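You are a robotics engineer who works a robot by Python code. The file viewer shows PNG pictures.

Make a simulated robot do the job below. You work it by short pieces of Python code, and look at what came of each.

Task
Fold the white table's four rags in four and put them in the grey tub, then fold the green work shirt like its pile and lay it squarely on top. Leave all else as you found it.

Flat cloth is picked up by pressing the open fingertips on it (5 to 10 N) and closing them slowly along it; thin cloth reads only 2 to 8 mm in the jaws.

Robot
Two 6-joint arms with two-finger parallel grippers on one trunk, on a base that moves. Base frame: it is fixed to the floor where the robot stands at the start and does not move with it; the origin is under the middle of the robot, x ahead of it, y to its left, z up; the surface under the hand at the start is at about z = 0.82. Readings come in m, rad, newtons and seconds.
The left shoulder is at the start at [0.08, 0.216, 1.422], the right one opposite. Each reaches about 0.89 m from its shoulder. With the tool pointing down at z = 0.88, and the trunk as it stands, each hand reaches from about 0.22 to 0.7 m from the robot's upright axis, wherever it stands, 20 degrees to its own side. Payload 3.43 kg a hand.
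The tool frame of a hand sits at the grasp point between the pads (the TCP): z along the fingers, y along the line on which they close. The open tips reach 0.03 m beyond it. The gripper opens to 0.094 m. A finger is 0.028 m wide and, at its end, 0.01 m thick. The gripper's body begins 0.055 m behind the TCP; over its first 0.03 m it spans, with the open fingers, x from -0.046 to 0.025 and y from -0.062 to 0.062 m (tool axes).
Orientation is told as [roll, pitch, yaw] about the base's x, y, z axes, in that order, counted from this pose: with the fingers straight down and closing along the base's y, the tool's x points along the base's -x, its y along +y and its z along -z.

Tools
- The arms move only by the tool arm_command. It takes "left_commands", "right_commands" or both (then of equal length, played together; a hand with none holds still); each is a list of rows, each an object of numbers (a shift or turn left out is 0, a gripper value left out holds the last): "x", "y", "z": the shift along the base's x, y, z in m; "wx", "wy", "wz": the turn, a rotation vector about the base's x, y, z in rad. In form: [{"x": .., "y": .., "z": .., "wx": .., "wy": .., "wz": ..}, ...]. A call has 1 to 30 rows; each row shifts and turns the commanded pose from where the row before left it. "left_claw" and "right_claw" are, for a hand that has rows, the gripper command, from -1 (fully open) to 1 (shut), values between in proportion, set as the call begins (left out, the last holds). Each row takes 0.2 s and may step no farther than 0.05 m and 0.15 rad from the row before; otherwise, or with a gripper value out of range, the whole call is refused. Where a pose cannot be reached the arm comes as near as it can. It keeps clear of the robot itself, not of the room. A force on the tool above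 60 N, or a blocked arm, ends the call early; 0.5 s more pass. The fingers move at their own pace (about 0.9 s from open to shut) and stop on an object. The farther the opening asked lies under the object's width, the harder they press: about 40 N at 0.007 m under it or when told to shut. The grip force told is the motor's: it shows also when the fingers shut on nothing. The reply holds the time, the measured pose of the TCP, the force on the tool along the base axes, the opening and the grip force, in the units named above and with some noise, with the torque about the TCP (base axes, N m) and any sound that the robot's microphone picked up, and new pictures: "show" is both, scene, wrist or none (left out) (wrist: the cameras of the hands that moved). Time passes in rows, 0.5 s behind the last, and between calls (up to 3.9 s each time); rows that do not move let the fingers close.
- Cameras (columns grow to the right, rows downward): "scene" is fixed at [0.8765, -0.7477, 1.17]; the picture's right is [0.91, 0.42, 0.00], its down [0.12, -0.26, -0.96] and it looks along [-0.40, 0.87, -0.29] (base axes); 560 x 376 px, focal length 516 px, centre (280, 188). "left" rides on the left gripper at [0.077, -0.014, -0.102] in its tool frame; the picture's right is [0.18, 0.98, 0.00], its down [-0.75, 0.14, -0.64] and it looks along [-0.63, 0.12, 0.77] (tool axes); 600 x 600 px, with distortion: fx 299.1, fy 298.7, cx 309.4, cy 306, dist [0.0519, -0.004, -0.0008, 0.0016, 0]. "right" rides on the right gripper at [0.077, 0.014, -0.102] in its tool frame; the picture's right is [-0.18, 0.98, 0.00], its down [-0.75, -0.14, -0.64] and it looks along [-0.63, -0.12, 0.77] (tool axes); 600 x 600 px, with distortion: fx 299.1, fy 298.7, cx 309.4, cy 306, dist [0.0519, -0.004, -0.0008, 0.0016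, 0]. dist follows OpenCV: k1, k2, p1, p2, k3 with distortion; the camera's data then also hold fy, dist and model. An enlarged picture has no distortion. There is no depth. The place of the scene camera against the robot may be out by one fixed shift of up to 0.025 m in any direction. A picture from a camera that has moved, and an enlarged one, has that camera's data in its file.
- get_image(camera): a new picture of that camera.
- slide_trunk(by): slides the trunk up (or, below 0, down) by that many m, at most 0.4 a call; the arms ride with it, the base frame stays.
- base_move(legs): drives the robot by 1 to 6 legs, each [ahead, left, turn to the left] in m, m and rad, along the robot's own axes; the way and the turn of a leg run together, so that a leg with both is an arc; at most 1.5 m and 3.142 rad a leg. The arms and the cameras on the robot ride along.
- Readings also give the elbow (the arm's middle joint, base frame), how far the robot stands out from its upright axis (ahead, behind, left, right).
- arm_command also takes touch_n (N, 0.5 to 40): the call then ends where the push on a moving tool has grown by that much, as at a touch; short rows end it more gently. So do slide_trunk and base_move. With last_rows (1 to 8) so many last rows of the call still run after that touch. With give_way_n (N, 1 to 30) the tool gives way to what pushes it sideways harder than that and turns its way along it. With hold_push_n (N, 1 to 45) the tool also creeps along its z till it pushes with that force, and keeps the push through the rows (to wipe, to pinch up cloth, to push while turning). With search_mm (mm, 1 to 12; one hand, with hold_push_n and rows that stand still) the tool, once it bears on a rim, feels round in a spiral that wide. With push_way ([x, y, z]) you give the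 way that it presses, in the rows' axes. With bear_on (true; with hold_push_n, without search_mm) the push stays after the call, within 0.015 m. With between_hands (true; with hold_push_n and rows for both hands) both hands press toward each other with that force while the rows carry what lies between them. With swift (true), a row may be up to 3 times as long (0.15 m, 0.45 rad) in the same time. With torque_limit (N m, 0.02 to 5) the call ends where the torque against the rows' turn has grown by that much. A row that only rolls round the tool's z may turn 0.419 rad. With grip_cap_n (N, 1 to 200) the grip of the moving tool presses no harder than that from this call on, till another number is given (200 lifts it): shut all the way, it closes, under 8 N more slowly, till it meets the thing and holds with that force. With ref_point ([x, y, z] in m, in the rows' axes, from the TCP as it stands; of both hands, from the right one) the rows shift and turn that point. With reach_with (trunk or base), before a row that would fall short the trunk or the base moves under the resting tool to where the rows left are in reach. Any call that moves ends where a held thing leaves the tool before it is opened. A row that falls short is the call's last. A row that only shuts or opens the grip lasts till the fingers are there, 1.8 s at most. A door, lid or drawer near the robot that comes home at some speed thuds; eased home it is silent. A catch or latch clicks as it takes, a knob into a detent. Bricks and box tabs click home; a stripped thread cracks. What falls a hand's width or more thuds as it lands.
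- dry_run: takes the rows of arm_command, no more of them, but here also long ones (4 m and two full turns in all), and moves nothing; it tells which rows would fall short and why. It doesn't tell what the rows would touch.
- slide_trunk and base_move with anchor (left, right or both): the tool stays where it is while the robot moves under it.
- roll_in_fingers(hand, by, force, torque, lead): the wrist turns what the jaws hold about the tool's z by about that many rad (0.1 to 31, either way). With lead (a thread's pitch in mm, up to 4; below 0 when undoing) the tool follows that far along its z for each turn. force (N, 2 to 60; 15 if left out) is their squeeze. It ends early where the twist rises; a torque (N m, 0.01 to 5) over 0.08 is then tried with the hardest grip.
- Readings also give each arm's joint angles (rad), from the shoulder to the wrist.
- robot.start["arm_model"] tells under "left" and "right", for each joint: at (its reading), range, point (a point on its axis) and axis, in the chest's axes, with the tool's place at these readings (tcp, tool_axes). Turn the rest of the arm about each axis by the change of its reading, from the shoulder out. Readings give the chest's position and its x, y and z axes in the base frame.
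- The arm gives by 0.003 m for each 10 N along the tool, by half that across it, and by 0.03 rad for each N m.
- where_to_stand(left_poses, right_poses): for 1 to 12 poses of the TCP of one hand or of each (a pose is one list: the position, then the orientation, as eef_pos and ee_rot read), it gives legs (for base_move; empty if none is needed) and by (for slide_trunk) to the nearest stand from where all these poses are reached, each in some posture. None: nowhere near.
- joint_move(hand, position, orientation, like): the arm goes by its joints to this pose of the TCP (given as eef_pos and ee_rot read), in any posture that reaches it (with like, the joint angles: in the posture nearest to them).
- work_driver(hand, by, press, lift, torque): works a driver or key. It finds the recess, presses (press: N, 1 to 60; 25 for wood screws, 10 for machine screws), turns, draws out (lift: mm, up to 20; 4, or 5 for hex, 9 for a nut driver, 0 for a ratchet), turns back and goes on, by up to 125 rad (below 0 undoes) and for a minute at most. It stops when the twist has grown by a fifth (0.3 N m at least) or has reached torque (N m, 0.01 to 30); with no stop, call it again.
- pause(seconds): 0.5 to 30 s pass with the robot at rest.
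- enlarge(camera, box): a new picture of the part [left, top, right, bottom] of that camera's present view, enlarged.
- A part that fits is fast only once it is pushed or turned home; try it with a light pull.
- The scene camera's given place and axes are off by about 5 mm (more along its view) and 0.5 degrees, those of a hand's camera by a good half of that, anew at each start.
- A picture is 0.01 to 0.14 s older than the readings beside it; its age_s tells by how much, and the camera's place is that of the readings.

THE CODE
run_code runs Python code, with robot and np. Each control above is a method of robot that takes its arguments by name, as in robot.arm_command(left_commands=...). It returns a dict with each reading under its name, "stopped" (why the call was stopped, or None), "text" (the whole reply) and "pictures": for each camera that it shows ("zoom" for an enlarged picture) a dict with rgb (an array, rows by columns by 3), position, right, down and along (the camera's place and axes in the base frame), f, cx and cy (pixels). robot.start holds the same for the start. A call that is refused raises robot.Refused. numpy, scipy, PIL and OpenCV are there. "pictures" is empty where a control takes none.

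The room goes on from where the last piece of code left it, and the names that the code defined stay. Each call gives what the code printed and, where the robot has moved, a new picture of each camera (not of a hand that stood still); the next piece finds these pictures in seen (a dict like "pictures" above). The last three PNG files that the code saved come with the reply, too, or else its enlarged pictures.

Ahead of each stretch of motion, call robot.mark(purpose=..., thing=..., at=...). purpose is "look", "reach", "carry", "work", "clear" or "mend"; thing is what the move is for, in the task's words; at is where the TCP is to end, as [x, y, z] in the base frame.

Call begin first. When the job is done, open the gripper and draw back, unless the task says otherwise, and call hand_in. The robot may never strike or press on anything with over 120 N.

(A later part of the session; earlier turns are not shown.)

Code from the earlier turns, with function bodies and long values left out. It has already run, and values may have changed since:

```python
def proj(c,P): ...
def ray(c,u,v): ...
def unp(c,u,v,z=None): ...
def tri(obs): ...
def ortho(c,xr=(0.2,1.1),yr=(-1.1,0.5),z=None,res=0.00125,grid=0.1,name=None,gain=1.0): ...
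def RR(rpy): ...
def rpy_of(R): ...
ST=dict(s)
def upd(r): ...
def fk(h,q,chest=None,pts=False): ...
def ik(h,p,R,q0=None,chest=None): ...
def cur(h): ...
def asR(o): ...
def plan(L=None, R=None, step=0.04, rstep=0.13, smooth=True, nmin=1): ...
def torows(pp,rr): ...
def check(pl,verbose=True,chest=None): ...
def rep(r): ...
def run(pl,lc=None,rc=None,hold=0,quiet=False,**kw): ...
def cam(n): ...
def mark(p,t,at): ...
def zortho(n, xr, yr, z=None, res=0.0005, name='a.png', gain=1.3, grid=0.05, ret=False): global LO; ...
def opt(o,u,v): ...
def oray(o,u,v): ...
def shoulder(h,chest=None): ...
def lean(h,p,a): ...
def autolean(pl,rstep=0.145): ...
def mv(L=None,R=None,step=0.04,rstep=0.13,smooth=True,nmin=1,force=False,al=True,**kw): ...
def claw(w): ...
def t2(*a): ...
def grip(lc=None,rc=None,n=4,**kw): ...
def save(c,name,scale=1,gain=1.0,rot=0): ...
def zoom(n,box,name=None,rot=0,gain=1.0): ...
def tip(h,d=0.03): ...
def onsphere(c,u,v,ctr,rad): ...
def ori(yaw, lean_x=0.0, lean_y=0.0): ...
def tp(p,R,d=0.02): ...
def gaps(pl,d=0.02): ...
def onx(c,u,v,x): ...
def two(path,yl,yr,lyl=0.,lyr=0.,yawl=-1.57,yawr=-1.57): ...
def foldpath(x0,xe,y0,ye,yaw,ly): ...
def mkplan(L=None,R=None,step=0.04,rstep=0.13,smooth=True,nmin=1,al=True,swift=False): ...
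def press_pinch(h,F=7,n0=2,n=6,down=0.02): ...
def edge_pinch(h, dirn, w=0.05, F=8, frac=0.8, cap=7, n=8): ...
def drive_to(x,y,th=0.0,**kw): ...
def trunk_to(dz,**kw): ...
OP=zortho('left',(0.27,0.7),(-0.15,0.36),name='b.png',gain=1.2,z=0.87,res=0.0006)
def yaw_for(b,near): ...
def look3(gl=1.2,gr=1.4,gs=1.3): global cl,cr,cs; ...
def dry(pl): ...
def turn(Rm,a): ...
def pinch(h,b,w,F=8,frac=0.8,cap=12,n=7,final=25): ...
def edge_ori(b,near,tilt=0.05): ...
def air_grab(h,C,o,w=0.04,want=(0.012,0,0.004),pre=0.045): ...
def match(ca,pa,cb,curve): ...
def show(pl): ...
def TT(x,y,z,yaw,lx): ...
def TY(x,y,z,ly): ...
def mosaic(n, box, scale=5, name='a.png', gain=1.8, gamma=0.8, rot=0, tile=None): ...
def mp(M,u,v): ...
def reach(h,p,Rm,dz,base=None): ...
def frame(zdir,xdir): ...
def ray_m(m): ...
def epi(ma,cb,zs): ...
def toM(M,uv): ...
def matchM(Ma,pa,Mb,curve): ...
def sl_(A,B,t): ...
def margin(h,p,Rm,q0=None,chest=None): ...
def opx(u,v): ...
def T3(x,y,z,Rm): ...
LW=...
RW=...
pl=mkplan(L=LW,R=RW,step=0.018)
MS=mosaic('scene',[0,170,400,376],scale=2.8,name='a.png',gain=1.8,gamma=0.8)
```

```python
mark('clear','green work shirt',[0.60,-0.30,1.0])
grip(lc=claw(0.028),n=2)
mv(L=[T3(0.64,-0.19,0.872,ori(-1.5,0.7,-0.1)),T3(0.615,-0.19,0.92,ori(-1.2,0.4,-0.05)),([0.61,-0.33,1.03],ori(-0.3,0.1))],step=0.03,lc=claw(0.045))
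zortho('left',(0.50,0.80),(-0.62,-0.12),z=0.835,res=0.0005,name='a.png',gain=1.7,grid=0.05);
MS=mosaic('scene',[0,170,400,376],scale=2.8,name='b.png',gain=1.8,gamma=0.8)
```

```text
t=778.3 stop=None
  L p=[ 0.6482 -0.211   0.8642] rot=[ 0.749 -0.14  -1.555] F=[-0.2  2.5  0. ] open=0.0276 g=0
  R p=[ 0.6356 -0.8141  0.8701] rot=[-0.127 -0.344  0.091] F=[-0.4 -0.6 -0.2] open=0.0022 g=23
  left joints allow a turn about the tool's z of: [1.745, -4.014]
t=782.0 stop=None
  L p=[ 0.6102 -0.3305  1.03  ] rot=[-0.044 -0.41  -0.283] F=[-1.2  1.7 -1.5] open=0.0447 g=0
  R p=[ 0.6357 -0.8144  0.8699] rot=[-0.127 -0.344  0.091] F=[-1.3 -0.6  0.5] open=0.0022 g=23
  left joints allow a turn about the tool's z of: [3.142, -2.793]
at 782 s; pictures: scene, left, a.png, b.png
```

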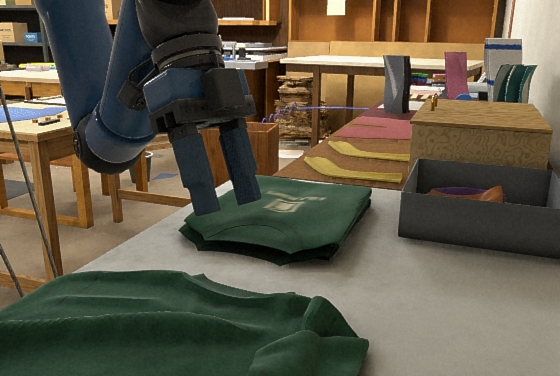

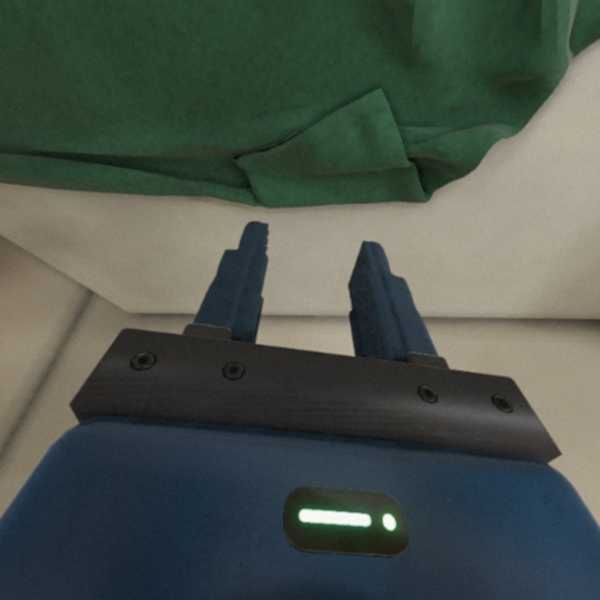

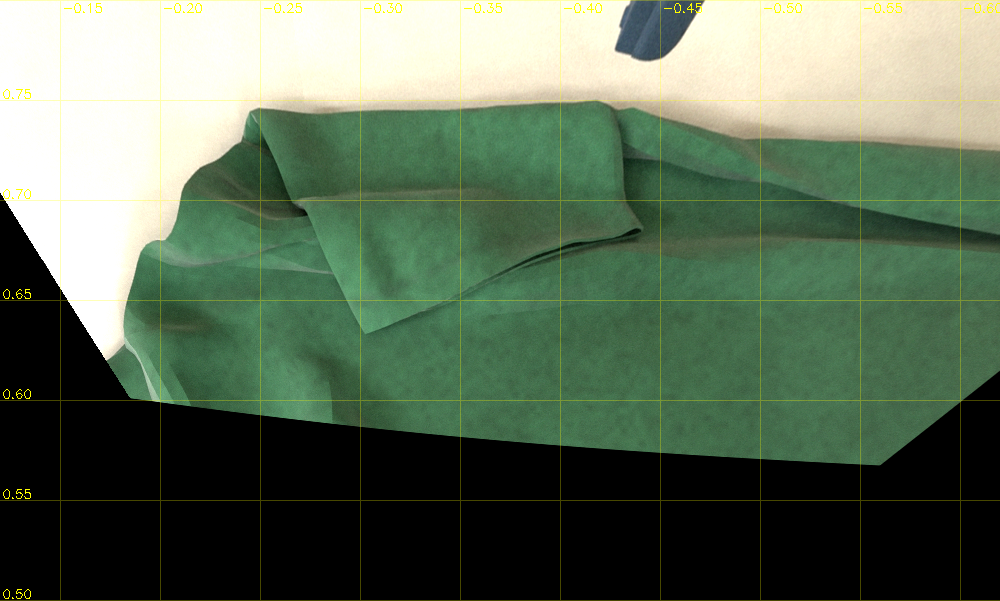

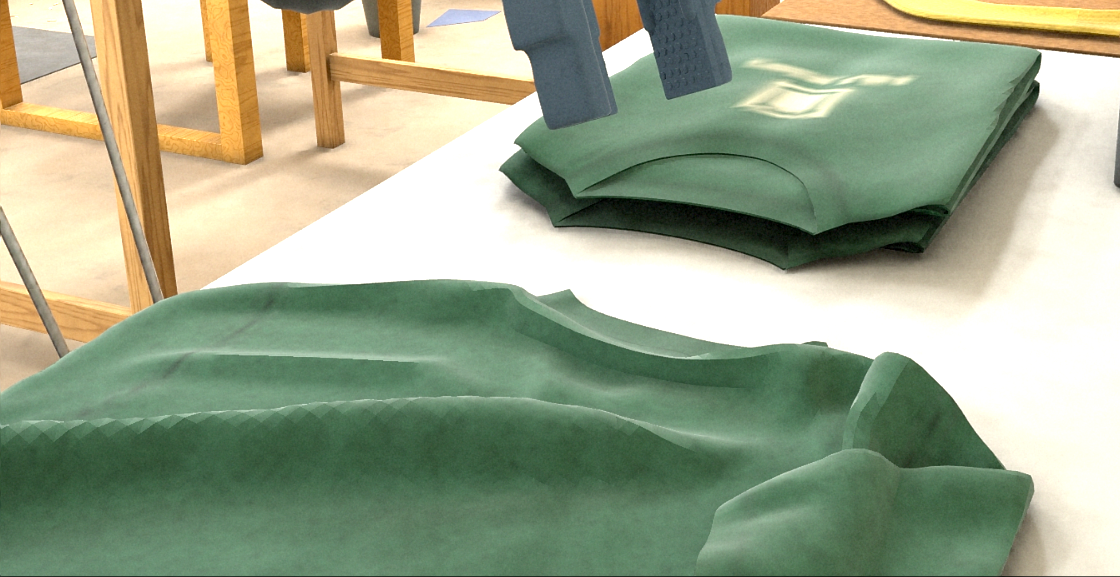

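```python
look3()
```

```text
at 782 s; pictures: a.png, b.png, c.png
```

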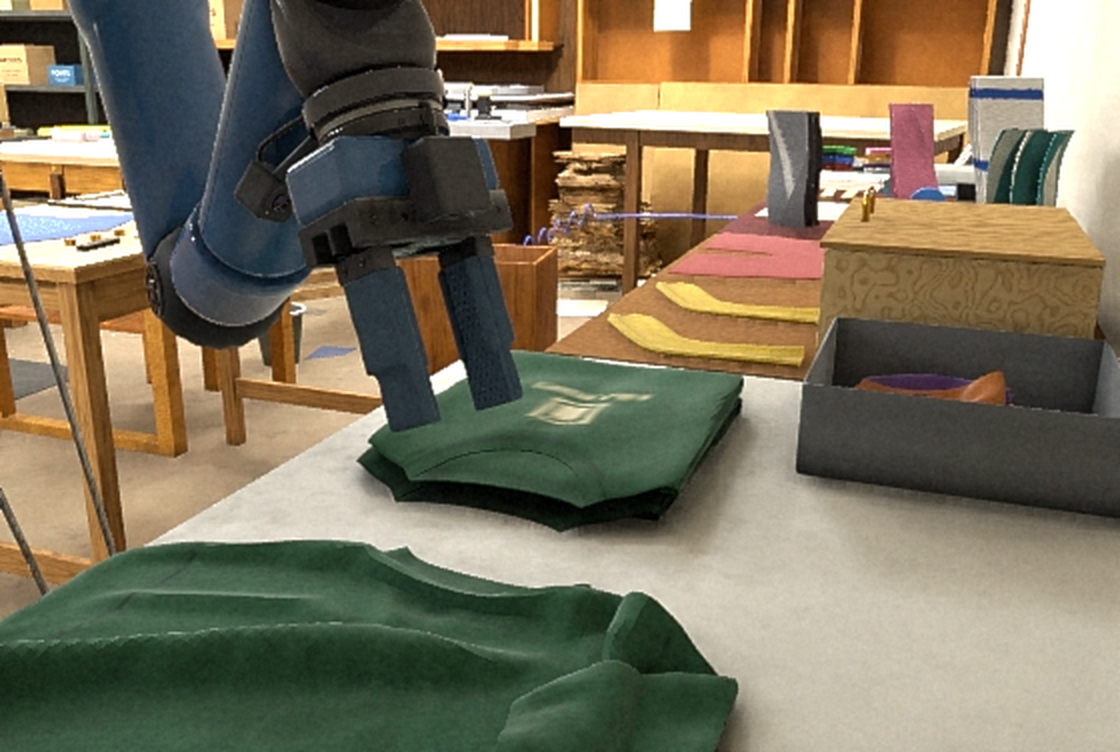

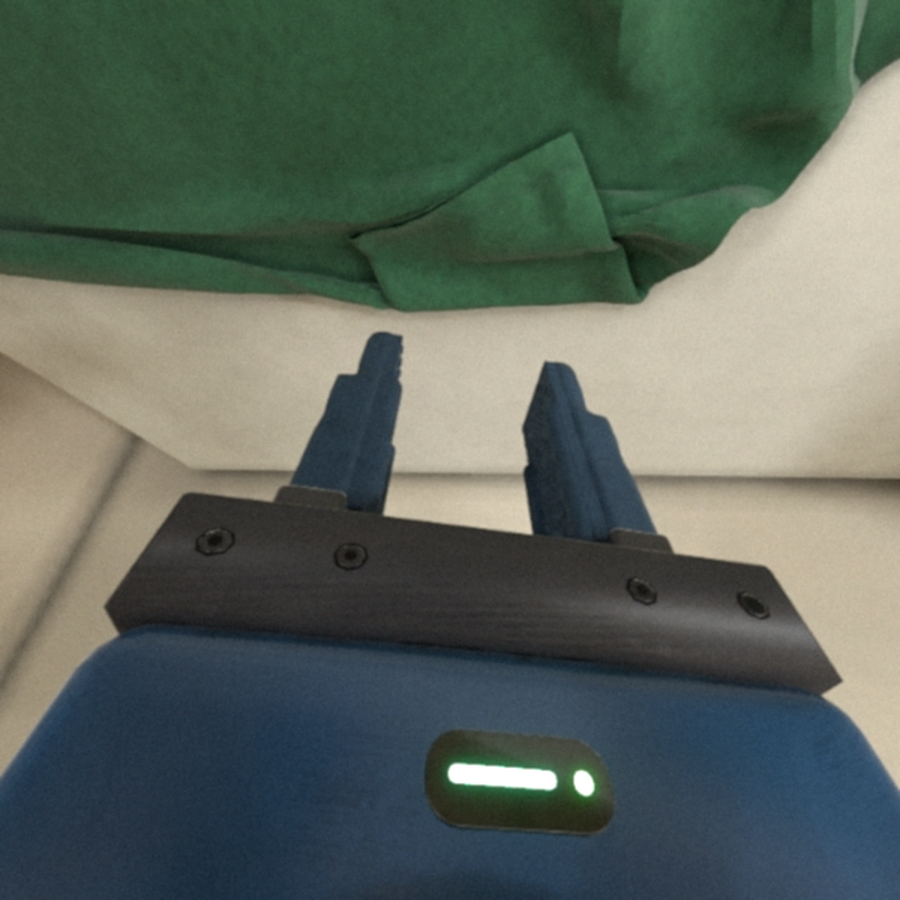

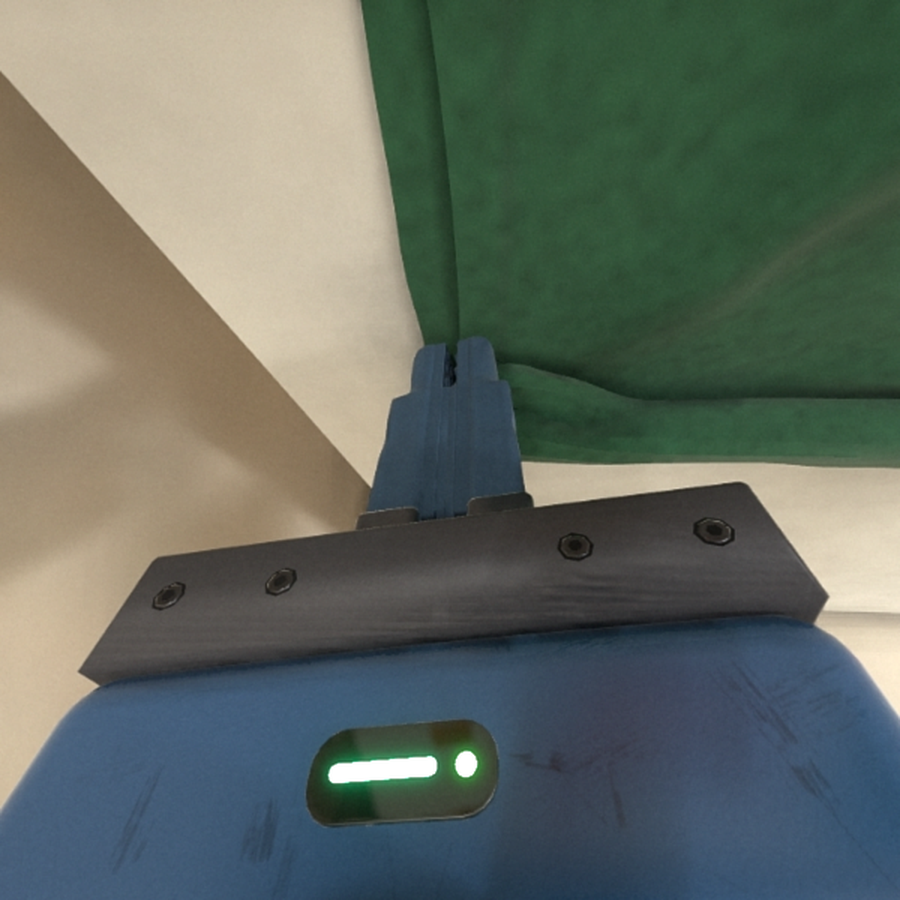

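```python
zortho('left',(0.45,0.82),(-0.68,-0.12),0.83,0.0006,'a.png',1.7,0.05)
zortho('right',(0.40,0.82),(-0.9,-0.45),0.828,0.0006,'b.png',2.0,0.05)
M=mosaic('scene',[180,255,400,376],5,'c.png',1.9,0.8)
rep(robot.pause(seconds=0.5)) if False else None
print(ST['robot x, y, heading'],ST['chest position'],ST['left_joint angles'],ST['right_joint angles'])
```

```text
[0.0719, -0.2871, 0.003] [0.0707, -0.2855, 1.3121] [-0.543, 0.494, 0.0, 1.899, -0.063, -1.984, 0.209] [0.621, 0.457, 0.0, 1.414, 0.122, -1.525, -0.67]
at 782 s; pictures: a.png, b.png, c.png
```

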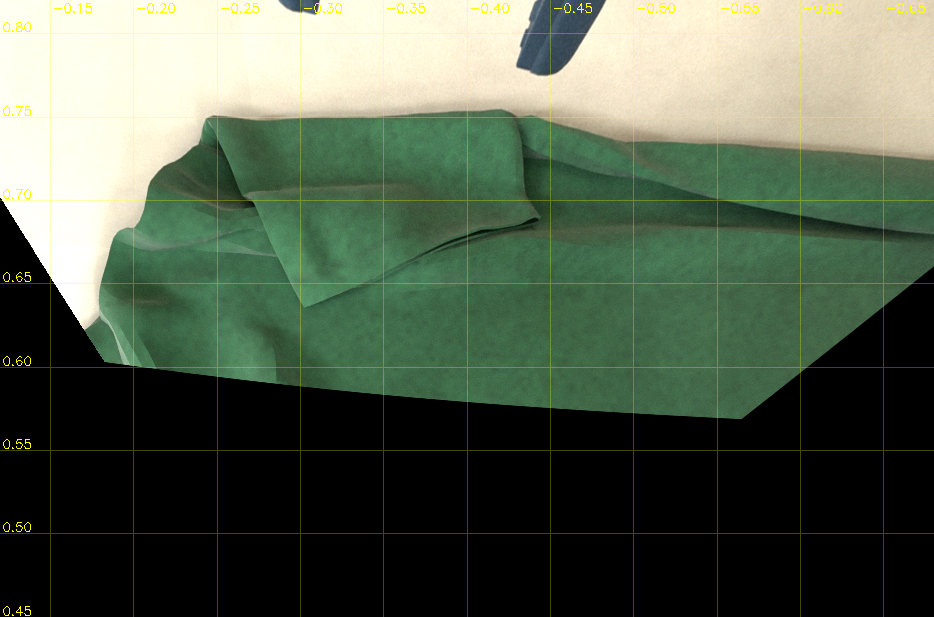

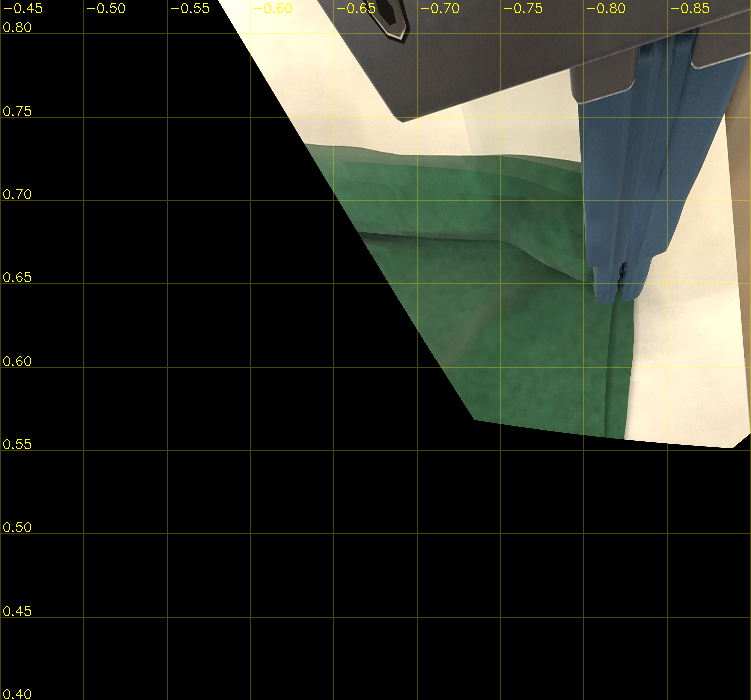

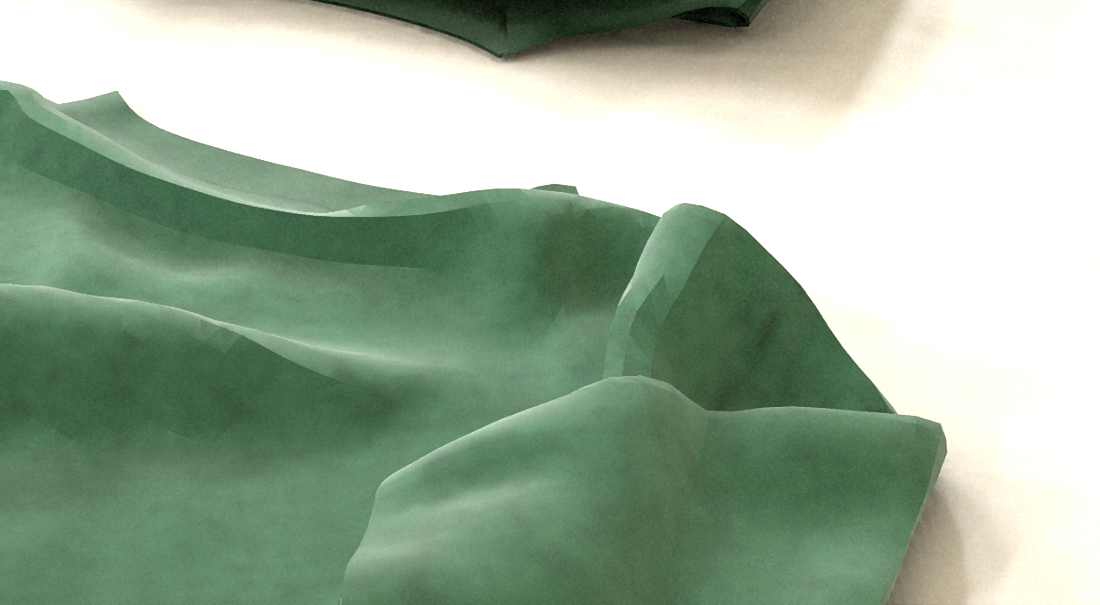

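```python
cl=cam('left')
def lo(x,y,z=0.83,c=None):
    c=c or cl;u,v=proj(c,np.array([x,y,z]));return (c,u,v)
for nm,s,l in [('corner',(380,487),(0.636,-0.302)),('crest',(635,378),(0.703,-0.267)),('foldtop',(940,422),(0.750,-0.245)),('ridge sh',(690,205),(0.683,-0.192))]:
    print(nm,tri([mp(M,*s),lo(*l)]))
print(cl['position'])
o1=ori(0.25)
for p in [(0.666,-0.335,0.854),(0.58,-0.33,0.93),(0.50,-0.33,0.865)]: print(reach('left',p,o1,-0.11))
```

```text
corner (array([ 0.63998236, -0.30174541,  0.82222119]), [2.7668227786084916e-05, 2.766822778613982e-05])
crest (array([ 0.6896524 , -0.27022425,  0.84609794]), [0.0009053809935655042, 0.0009053809935654241])
foldtop (array([ 0.75077867, -0.2435446 ,  0.83260607]), [0.0028819308745797767, 0.002881930874579542])
ridge sh (array([ 0.67294729, -0.19799536,  0.84756099]), [0.0022251151983296766, 0.0022251151983297334])
[ 0.5009 -0.3099  1.0919]
(array([-0.48,  0.7 ,  0.  ,  0.99,  0.  , -1.69,  0.72]), np.float64(0.0), np.float64(0.0))
(array([-0.55,  0.48,  0.  ,  1.58,  0.  , -2.01,  0.79]), np.float64(0.0109), np.float64(0.057))
(array([-0.64,  0.27,  0.  ,  1.73,  0.  , -2.  ,  0.89]), np.float64(0.0), np.float64(0.0))
at 782 s; pictures: none, as the robot has not moved
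```

```python
mark('reach','green work shirt (far sleeve)',[0.666,-0.333,0.857])
o1=ori(0.25)
pl=mkplan(L=[((0.655,-0.333,0.94),ori(0.1,0.12)),((0.666,-0.333,0.885),o1)],step=0.03)
print(check(pl))
run(pl,lc=claw(0.036))
zortho('left',(0.60,0.80),(-0.48,-0.20),0.832,0.0003,'a.png',1.8,0.02)
M=mosaic('scene',[200,255,400,376],5,'c.png',1.9,0.8)
```

```text
left rows 6 worst 0.0000 m 0.000 rad at 1 max joint step 0.15 q [-0.48  0.7   0.    1.08  0.   -1.78  0.72]
True
t=783.8 stop=None
  L p=[ 0.666  -0.3322  0.8853] rot=[-0.003  0.003  0.249] F=[-2.1 -1.   2.4] open=0.0364 g=0
  R p=[ 0.6354 -0.8142  0.8702] rot=[-0.127 -0.344  0.091] F=[-1.8 -1.   0.1] open=0.0022 g=23
  left joints allow a turn about the tool's z of: [3.665, -2.269]
at 784 s; pictures: scene, left, a.png, c.png
```

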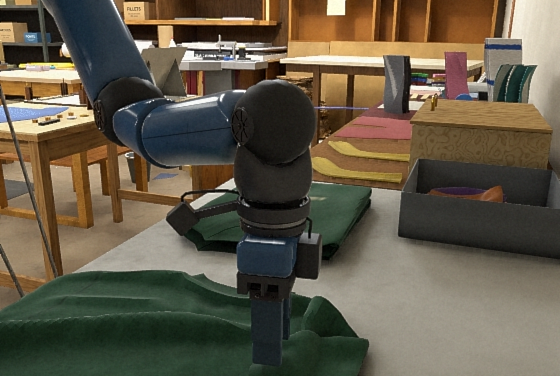

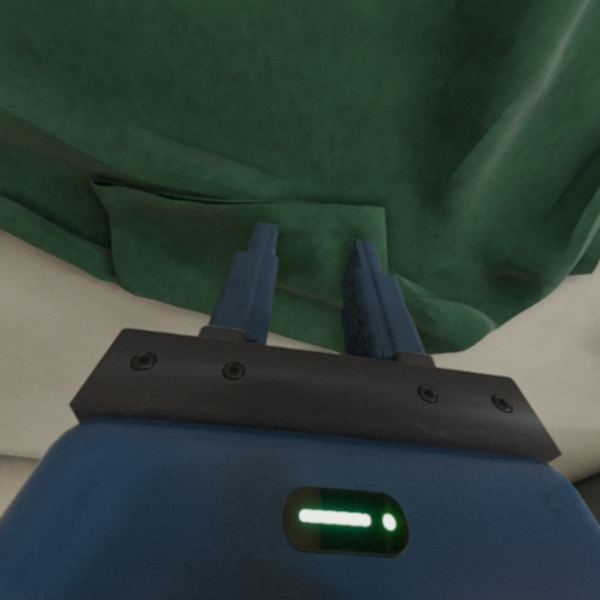

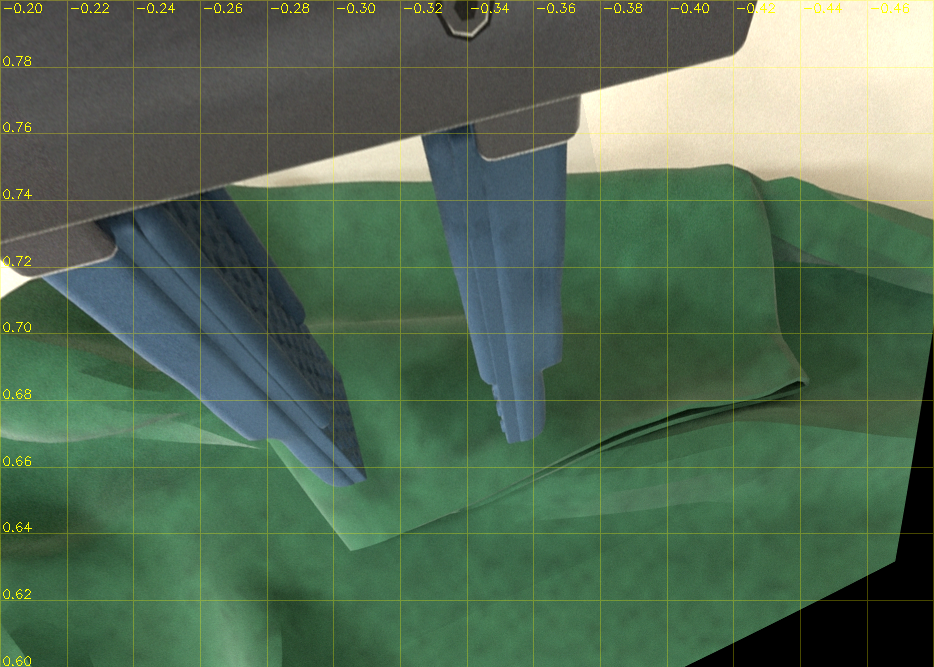

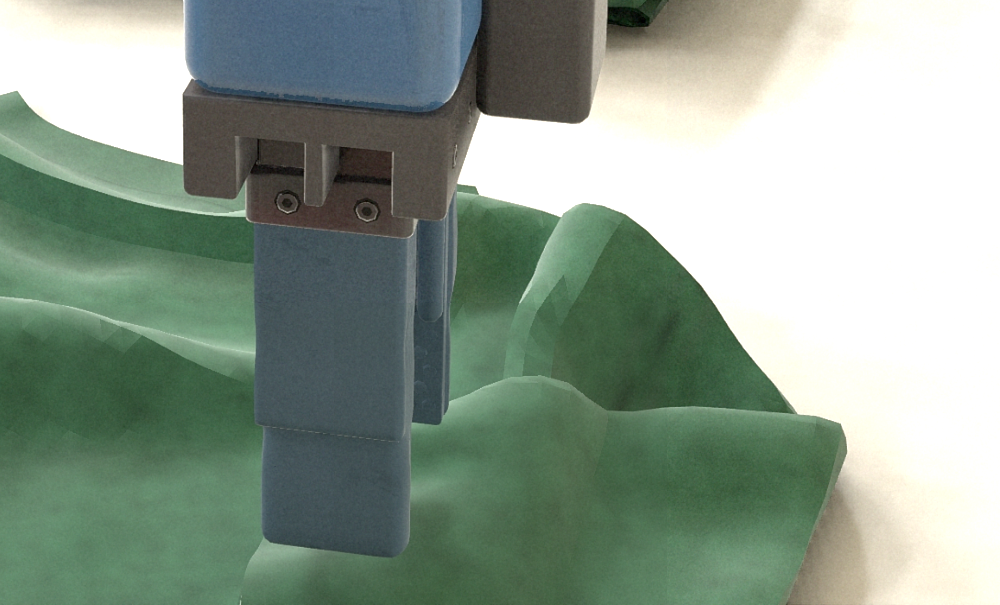

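```python
mv(L=[((0.666,-0.333,0.858),o1)],step=0.015,quiet=True)
pinch('left',(0.247,-0.969,0),0.036,F=7,frac=0)
mark('work','green work shirt (far sleeve)',[0.50,-0.33,0.868])
mv(L=[((0.650,-0.333,0.90),ori(0.25,0.05))],step=0.015)
M=mosaic('scene',[180,255,400,376],5,'c.png',1.9,0.8)
zoom('left',[120,100,520,400],'a.png',gain=1.8)
```

```text
slow close 0.0048 [0.7 0.8 7.1] [ 0.6664 -0.3335  0.8552] None
t=789.9 stop=None
  L p=[ 0.6664 -0.3336  0.8552] rot=[ 0.    -0.004  0.253] F=[-0.2  2.1  5.1] open=0.0038 g=25
  R p=[ 0.6353 -0.8141  0.8704] rot=[-0.127 -0.344  0.091] F=[-1.6 -0.8  0.1] open=0.0022 g=22
  left joints allow a turn about the tool's z of: [3.665, -2.269]
t=791.1 stop=None
  L p=[ 0.6503 -0.3325  0.8972] rot=[-0.005 -0.042  0.246] F=[-1.8  1.4  0.3] open=0.0038 g=25
  R p=[ 0.6355 -0.8143  0.8703] rot=[-0.127 -0.344  0.091] F=[-1.8 -1.   0.2] open=0.0022 g=23
  left joints allow a turn about the tool's z of: [3.665, -2.269]
at 791 s; pictures: scene, left, c.png, a.png
```

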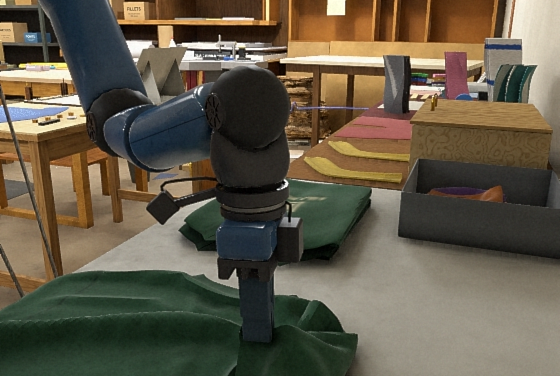

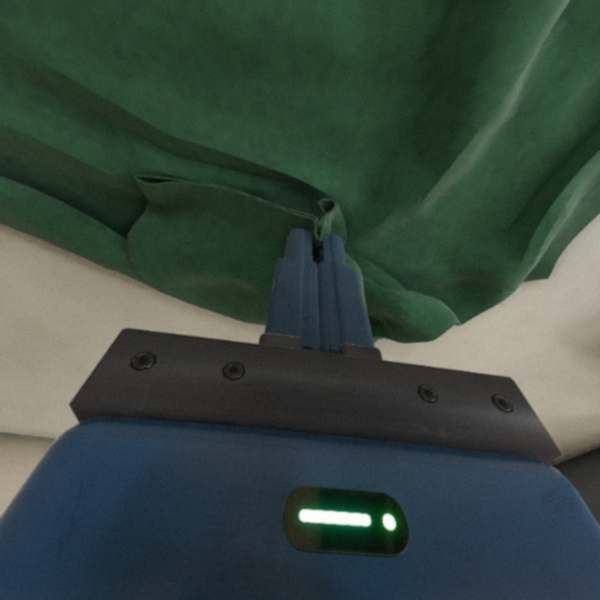

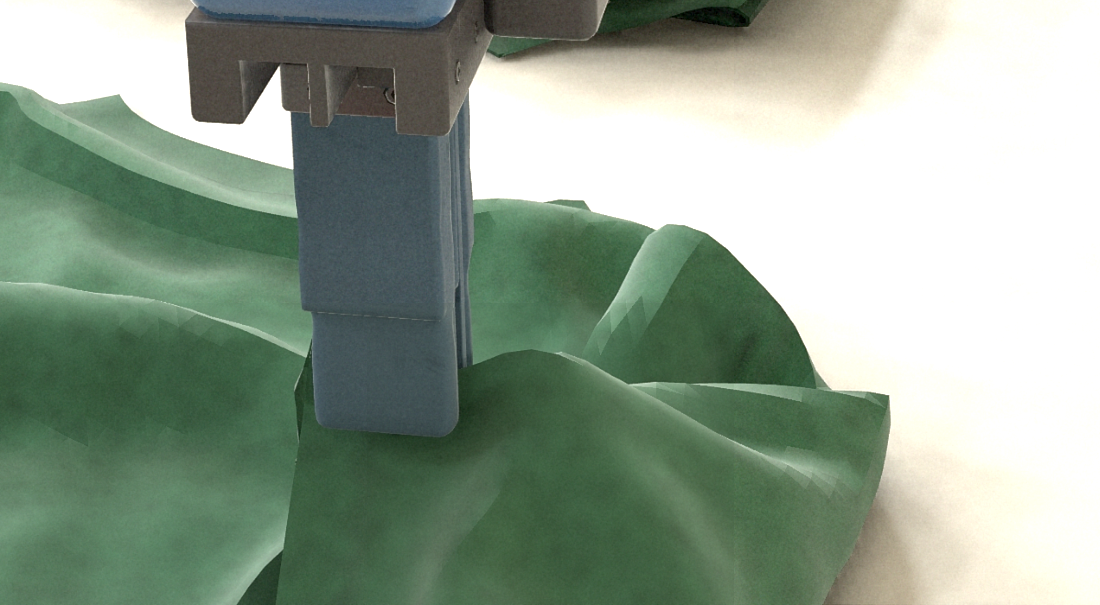

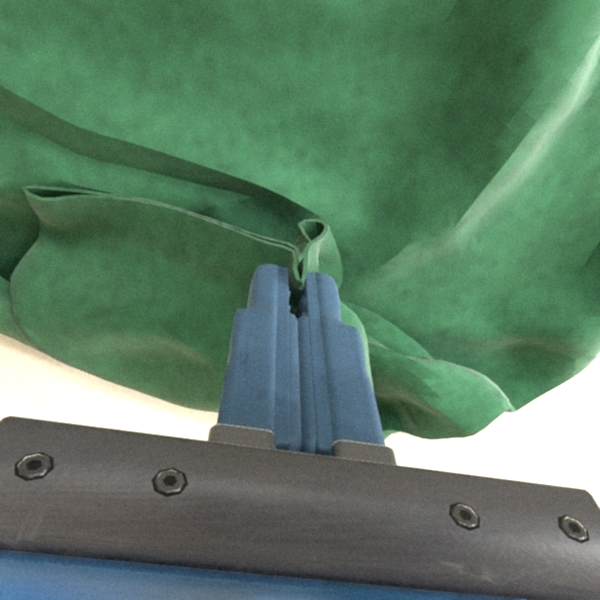

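```python
mv(L=[((0.60,-0.333,0.935),ori(0.2,0.15)),((0.555,-0.333,0.935),ori(0.15,0.2))],step=0.02)
M=mosaic('scene',[160,250,400,376],4.5,'c.png',1.9,0.8)
zortho('left',(0.45,0.82),(-0.68,-0.12),0.83,0.0006,'a.png',1.7,0.05)
```

```text
t=792.9 stop=None
  L p=[ 0.5538 -0.3328  0.9353] rot=[-0.066 -0.23   0.164] F=[-1.4  1.6 -0.4] open=0.0038 g=25
  R p=[ 0.6353 -0.8141  0.8705] rot=[-0.127 -0.344  0.091] F=[-1.9 -0.8  0.1] open=0.0022 g=23
  left joints allow a turn about the tool's z of: [3.665, -2.269]
at 793 s; pictures: scene, left, c.png, a.png
```

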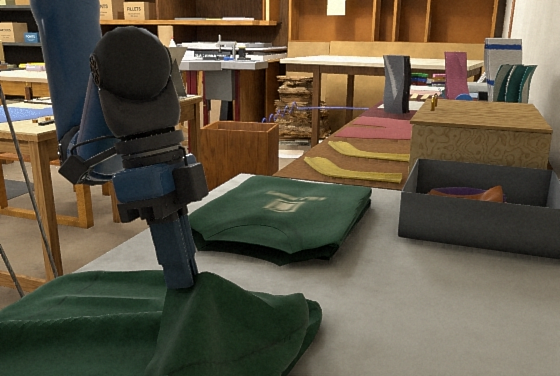

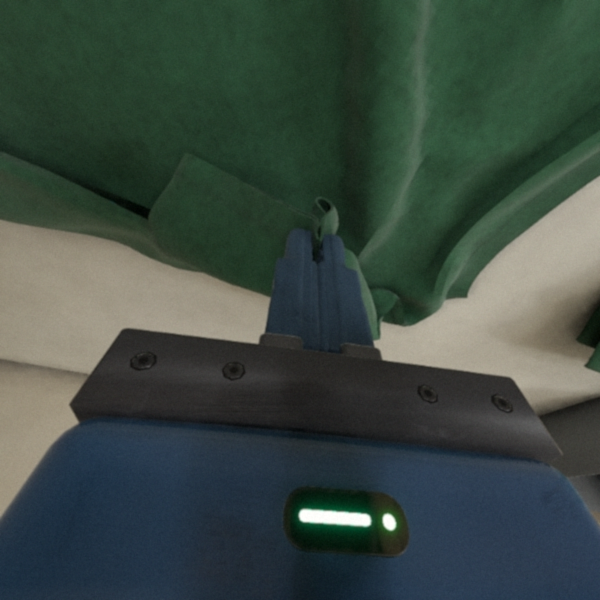

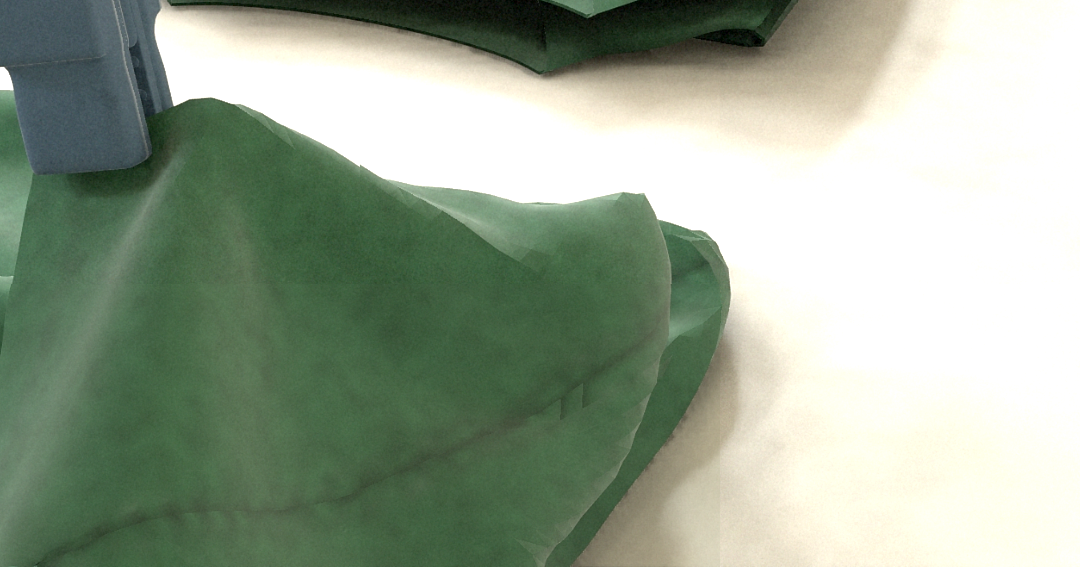

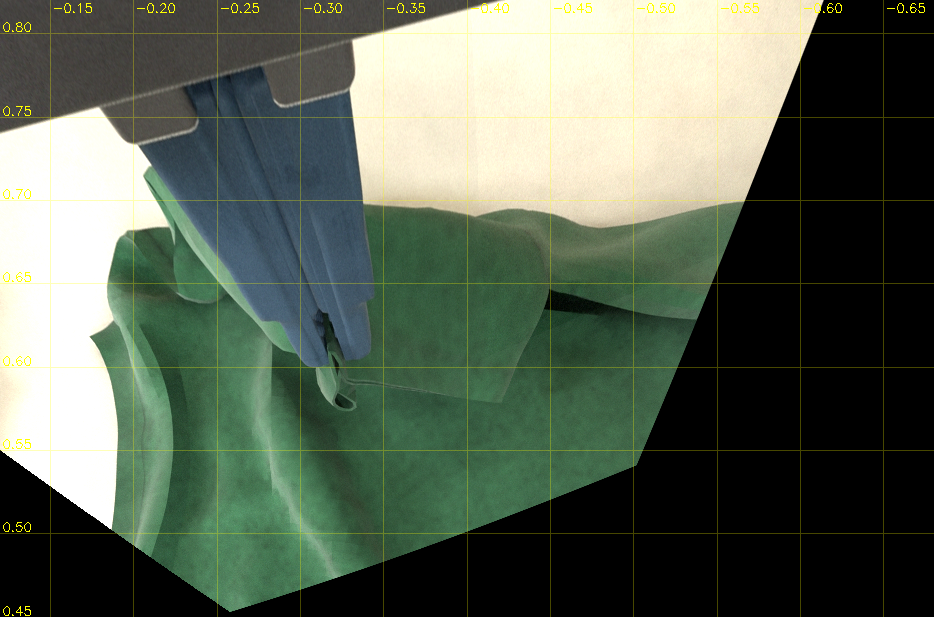

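```python
cl=cam('left')
print(tri([mp(M,640,195),lo(0.72,-0.209)]))
print('shoulder fold',tri([mp(M,712,235),lo(0.682,-0.195)]))
cs=cam('scene')
for p in [(660,335),(575,385),(350,495),(160,515),(30,565),(730,290),(690,410),(620,490),(560,560)]:
    print(p,[unp(*mp(M,*p),z).round(3) for z in(0.83,0.85,0.87)])
M2=mosaic('left',[100,120,480,380],2.8,'a.png',2.0,0.8)
zortho('right',(0.50,0.82),(-0.9,-0.50),0.828,0.0005,'b.png',2.0,0.05)
print(cl['position'])
```

```text
(array([ 0.66811027, -0.23756036,  0.86915766]), [0.0022438158053112917, 0.002243815805311212])
shoulder fold (array([ 0.6744492 , -0.19947061,  0.83892531]), [0.0026325063327437407, 0.0026325063327439172])
(660, 335) [array([ 0.675, -0.236,  0.83 ]), array([ 0.687, -0.266,  0.85 ]), array([ 0.698, -0.296,  0.87 ])]
(575, 385) [array([ 0.664, -0.267,  0.83 ]), array([ 0.676, -0.295,  0.85 ]), array([ 0.689, -0.323,  0.87 ])]
(350, 495) [array([ 0.634, -0.332,  0.83 ]), array([ 0.648, -0.357,  0.85 ]), array([ 0.662, -0.381,  0.87 ])]
(160, 515) [array([ 0.597, -0.358,  0.83 ]), array([ 0.613, -0.381,  0.85 ]), array([ 0.63 , -0.404,  0.87 ])]
(30, 565) [array([ 0.58 , -0.386,  0.83 ]), array([ 0.598, -0.407,  0.85 ]), array([ 0.615, -0.429,  0.87 ])]
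(730, 290) [array([ 0.684, -0.206,  0.83 ]), array([ 0.695, -0.238,  0.85 ]), array([ 0.706, -0.27 ,  0.87 ])]
(690, 410) [array([ 0.695, -0.265,  0.83 ]), array([ 0.706, -0.293,  0.85 ]), array([ 0.716, -0.322,  0.87 ])]
(620, 490) [array([ 0.692, -0.303,  0.83 ]), array([ 0.703, -0.329,  0.85 ]), array([ 0.713, -0.355,  0.87 ])]
(560, 560) [array([ 0.69 , -0.333,  0.83 ]), array([ 0.701, -0.358,  0.85 ]), array([ 0.712, -0.382,  0.87 ])]
[ 0.4589 -0.3576  1.0161]
at 793 s; pictures: a.png, b.png
```

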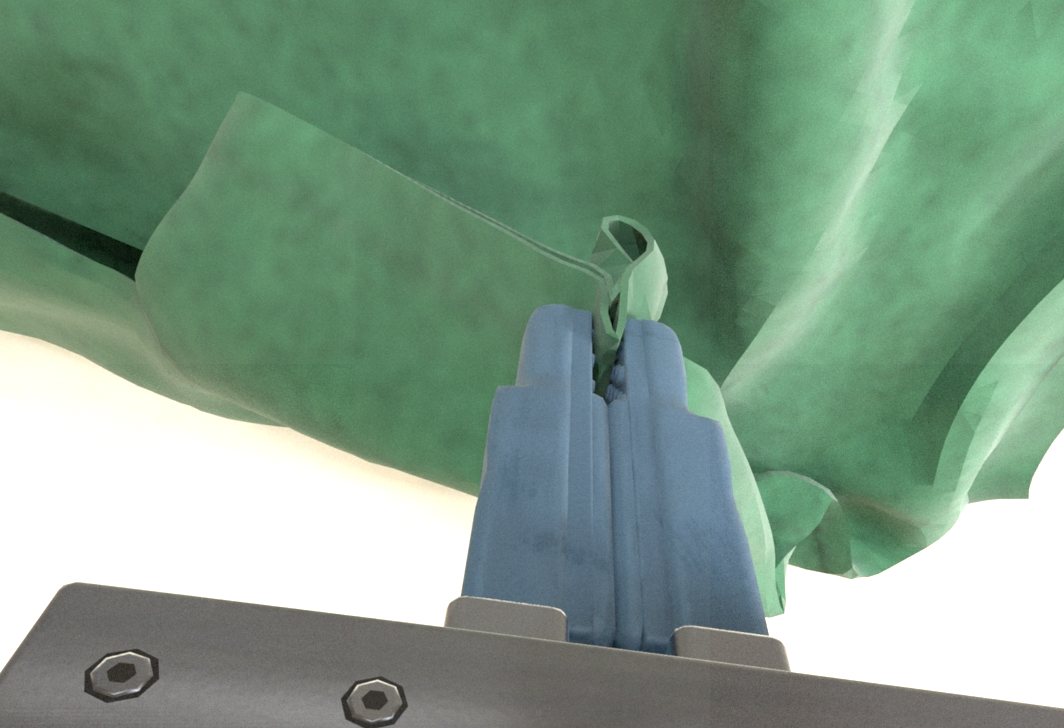

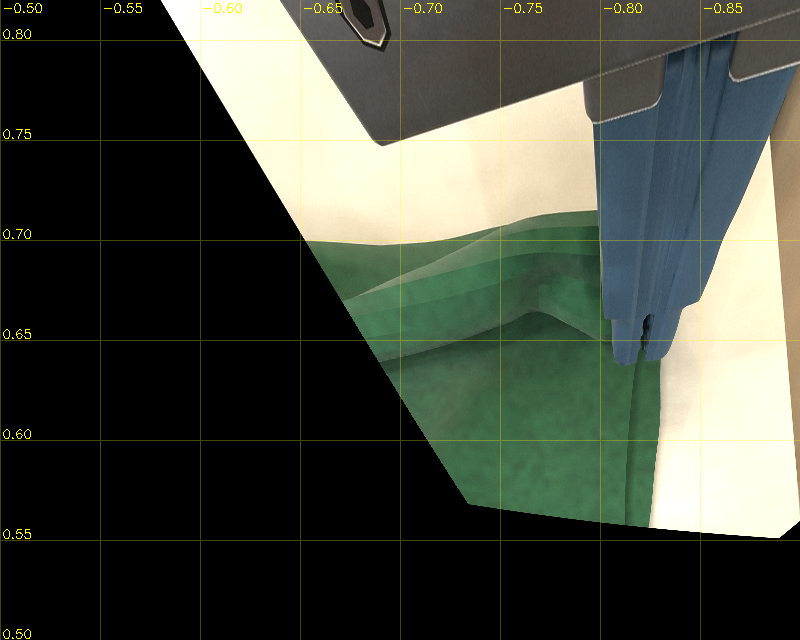

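```python
o2=ori(0.38,0.05)
mv(L=[T3(0.528,-0.345,0.88,ori(0.3,0.15)),T3(0.512,-0.35,0.845,o2)],step=0.018)
M=mosaic('scene',[140,250,400,376],4.2,'c.png',1.9,0.8)
zortho('left',(0.45,0.82),(-0.68,-0.12),0.83,0.0006,'a.png',1.7,0.05)
```

```text
t=794.7 stop=None
  L p=[ 0.5113 -0.3505  0.8746] rot=[-0.017 -0.047  0.379] F=[-0.5  1.5  1.2] open=0.0038 g=25
  R p=[ 0.6357 -0.8143  0.87  ] rot=[-0.127 -0.342  0.091] F=[-1.9 -1.   0.3] open=0.0022 g=23
  left joints allow a turn about the tool's z of: [4.014, -1.92]
at 795 s; pictures: scene, left, c.png, a.png
```

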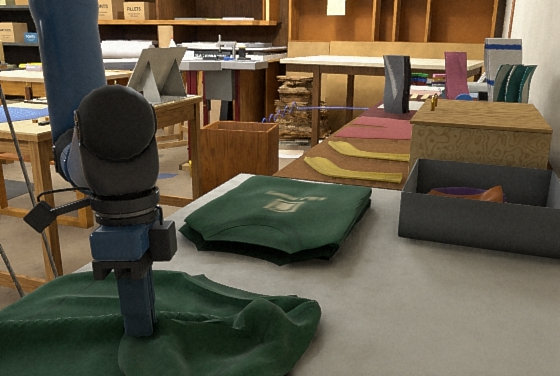

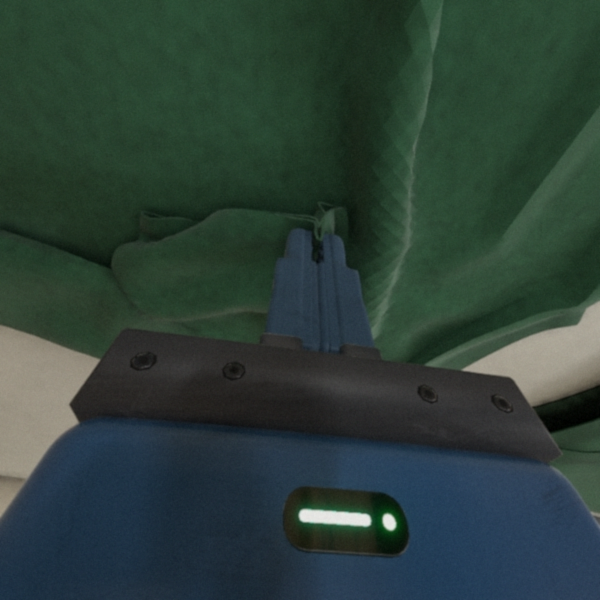

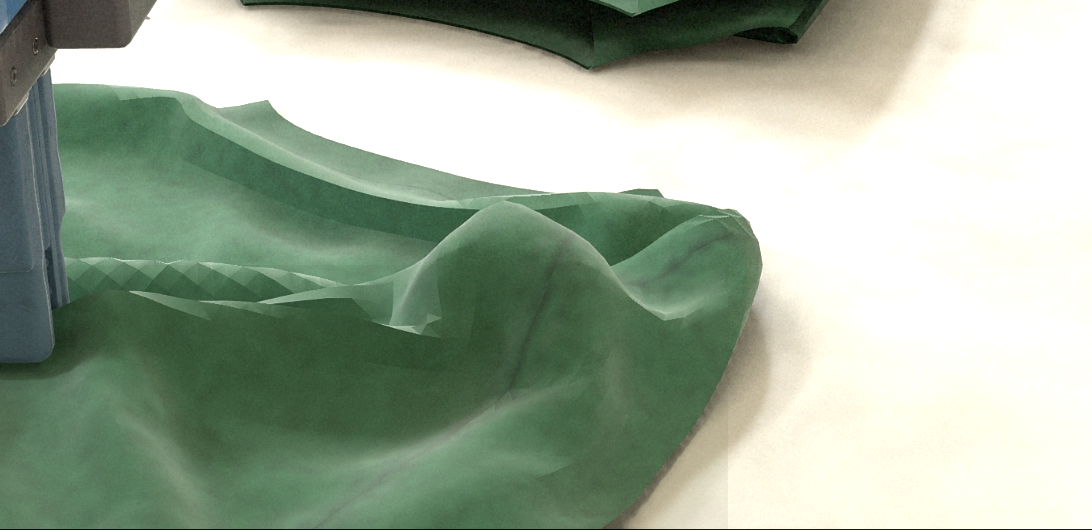

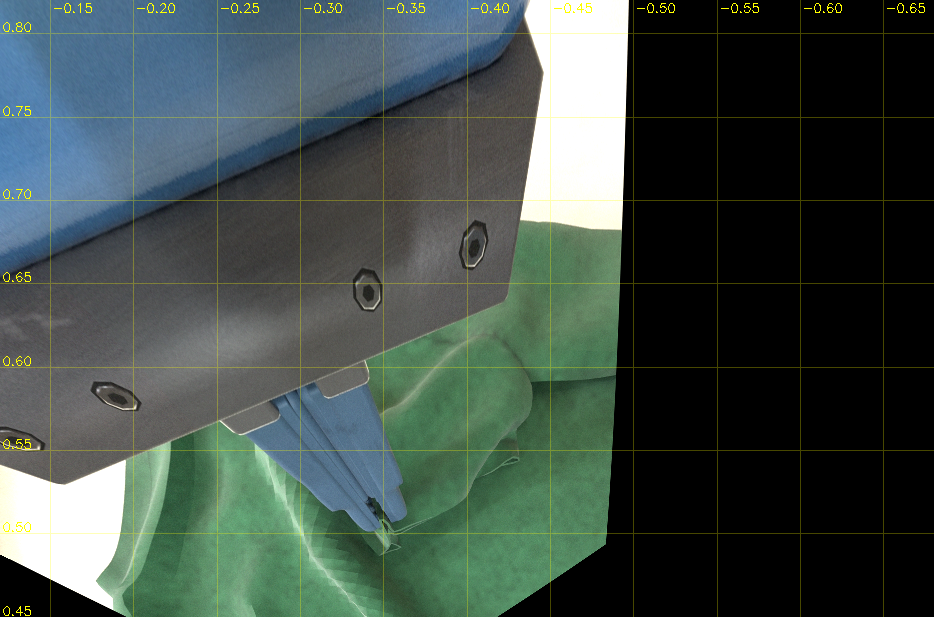

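```python
pR,RRt=cur('right');print(tip('right'))
oR=ori(0.091,0.2,0.0)
pl=mkplan(L=[T3(0.515,-0.35,0.829,ori(0.38,0.0))],R=[T3(0.634,-0.818,0.828,oR)],step=0.01,rstep=0.06)
print(check(pl),dry(pl))
run(pl)
zortho('right',(0.50,0.82),(-0.9,-0.50),0.828,0.0005,'b.png',2.0,0.05)
```

```text
[ 0.64598414 -0.81717711  0.84196504]
left rows 3 worst 0.0000 m 0.000 rad at 3 max joint step 0.03 q [-0.66  0.33  0.    1.62  0.   -1.95  1.04]
right rows 3 worst 0.0000 m 0.000 rad at 3 max joint step 0.06 q [ 0.63  0.55  0.    1.25  0.12 -1.63 -0.7 ]
every row is in reach
True True
t=795.9 stop=None
  L p=[ 0.5148 -0.3496  0.8589] rot=[0.003 0.002 0.384] F=[-0.1  1.   3.1] open=0.0038 g=25
  R p=[ 0.6283 -0.8183  0.8591] rot=[-0.021 -0.199  0.098] F=[-0.6 -1.   3.2] open=0.0022 g=23
  left joints allow a turn about the tool's z of: [4.014, -1.92]
  right joints allow a turn about the tool's z of: [3.665, -2.269]
at 796 s; pictures: scene, right, left, b.png
```

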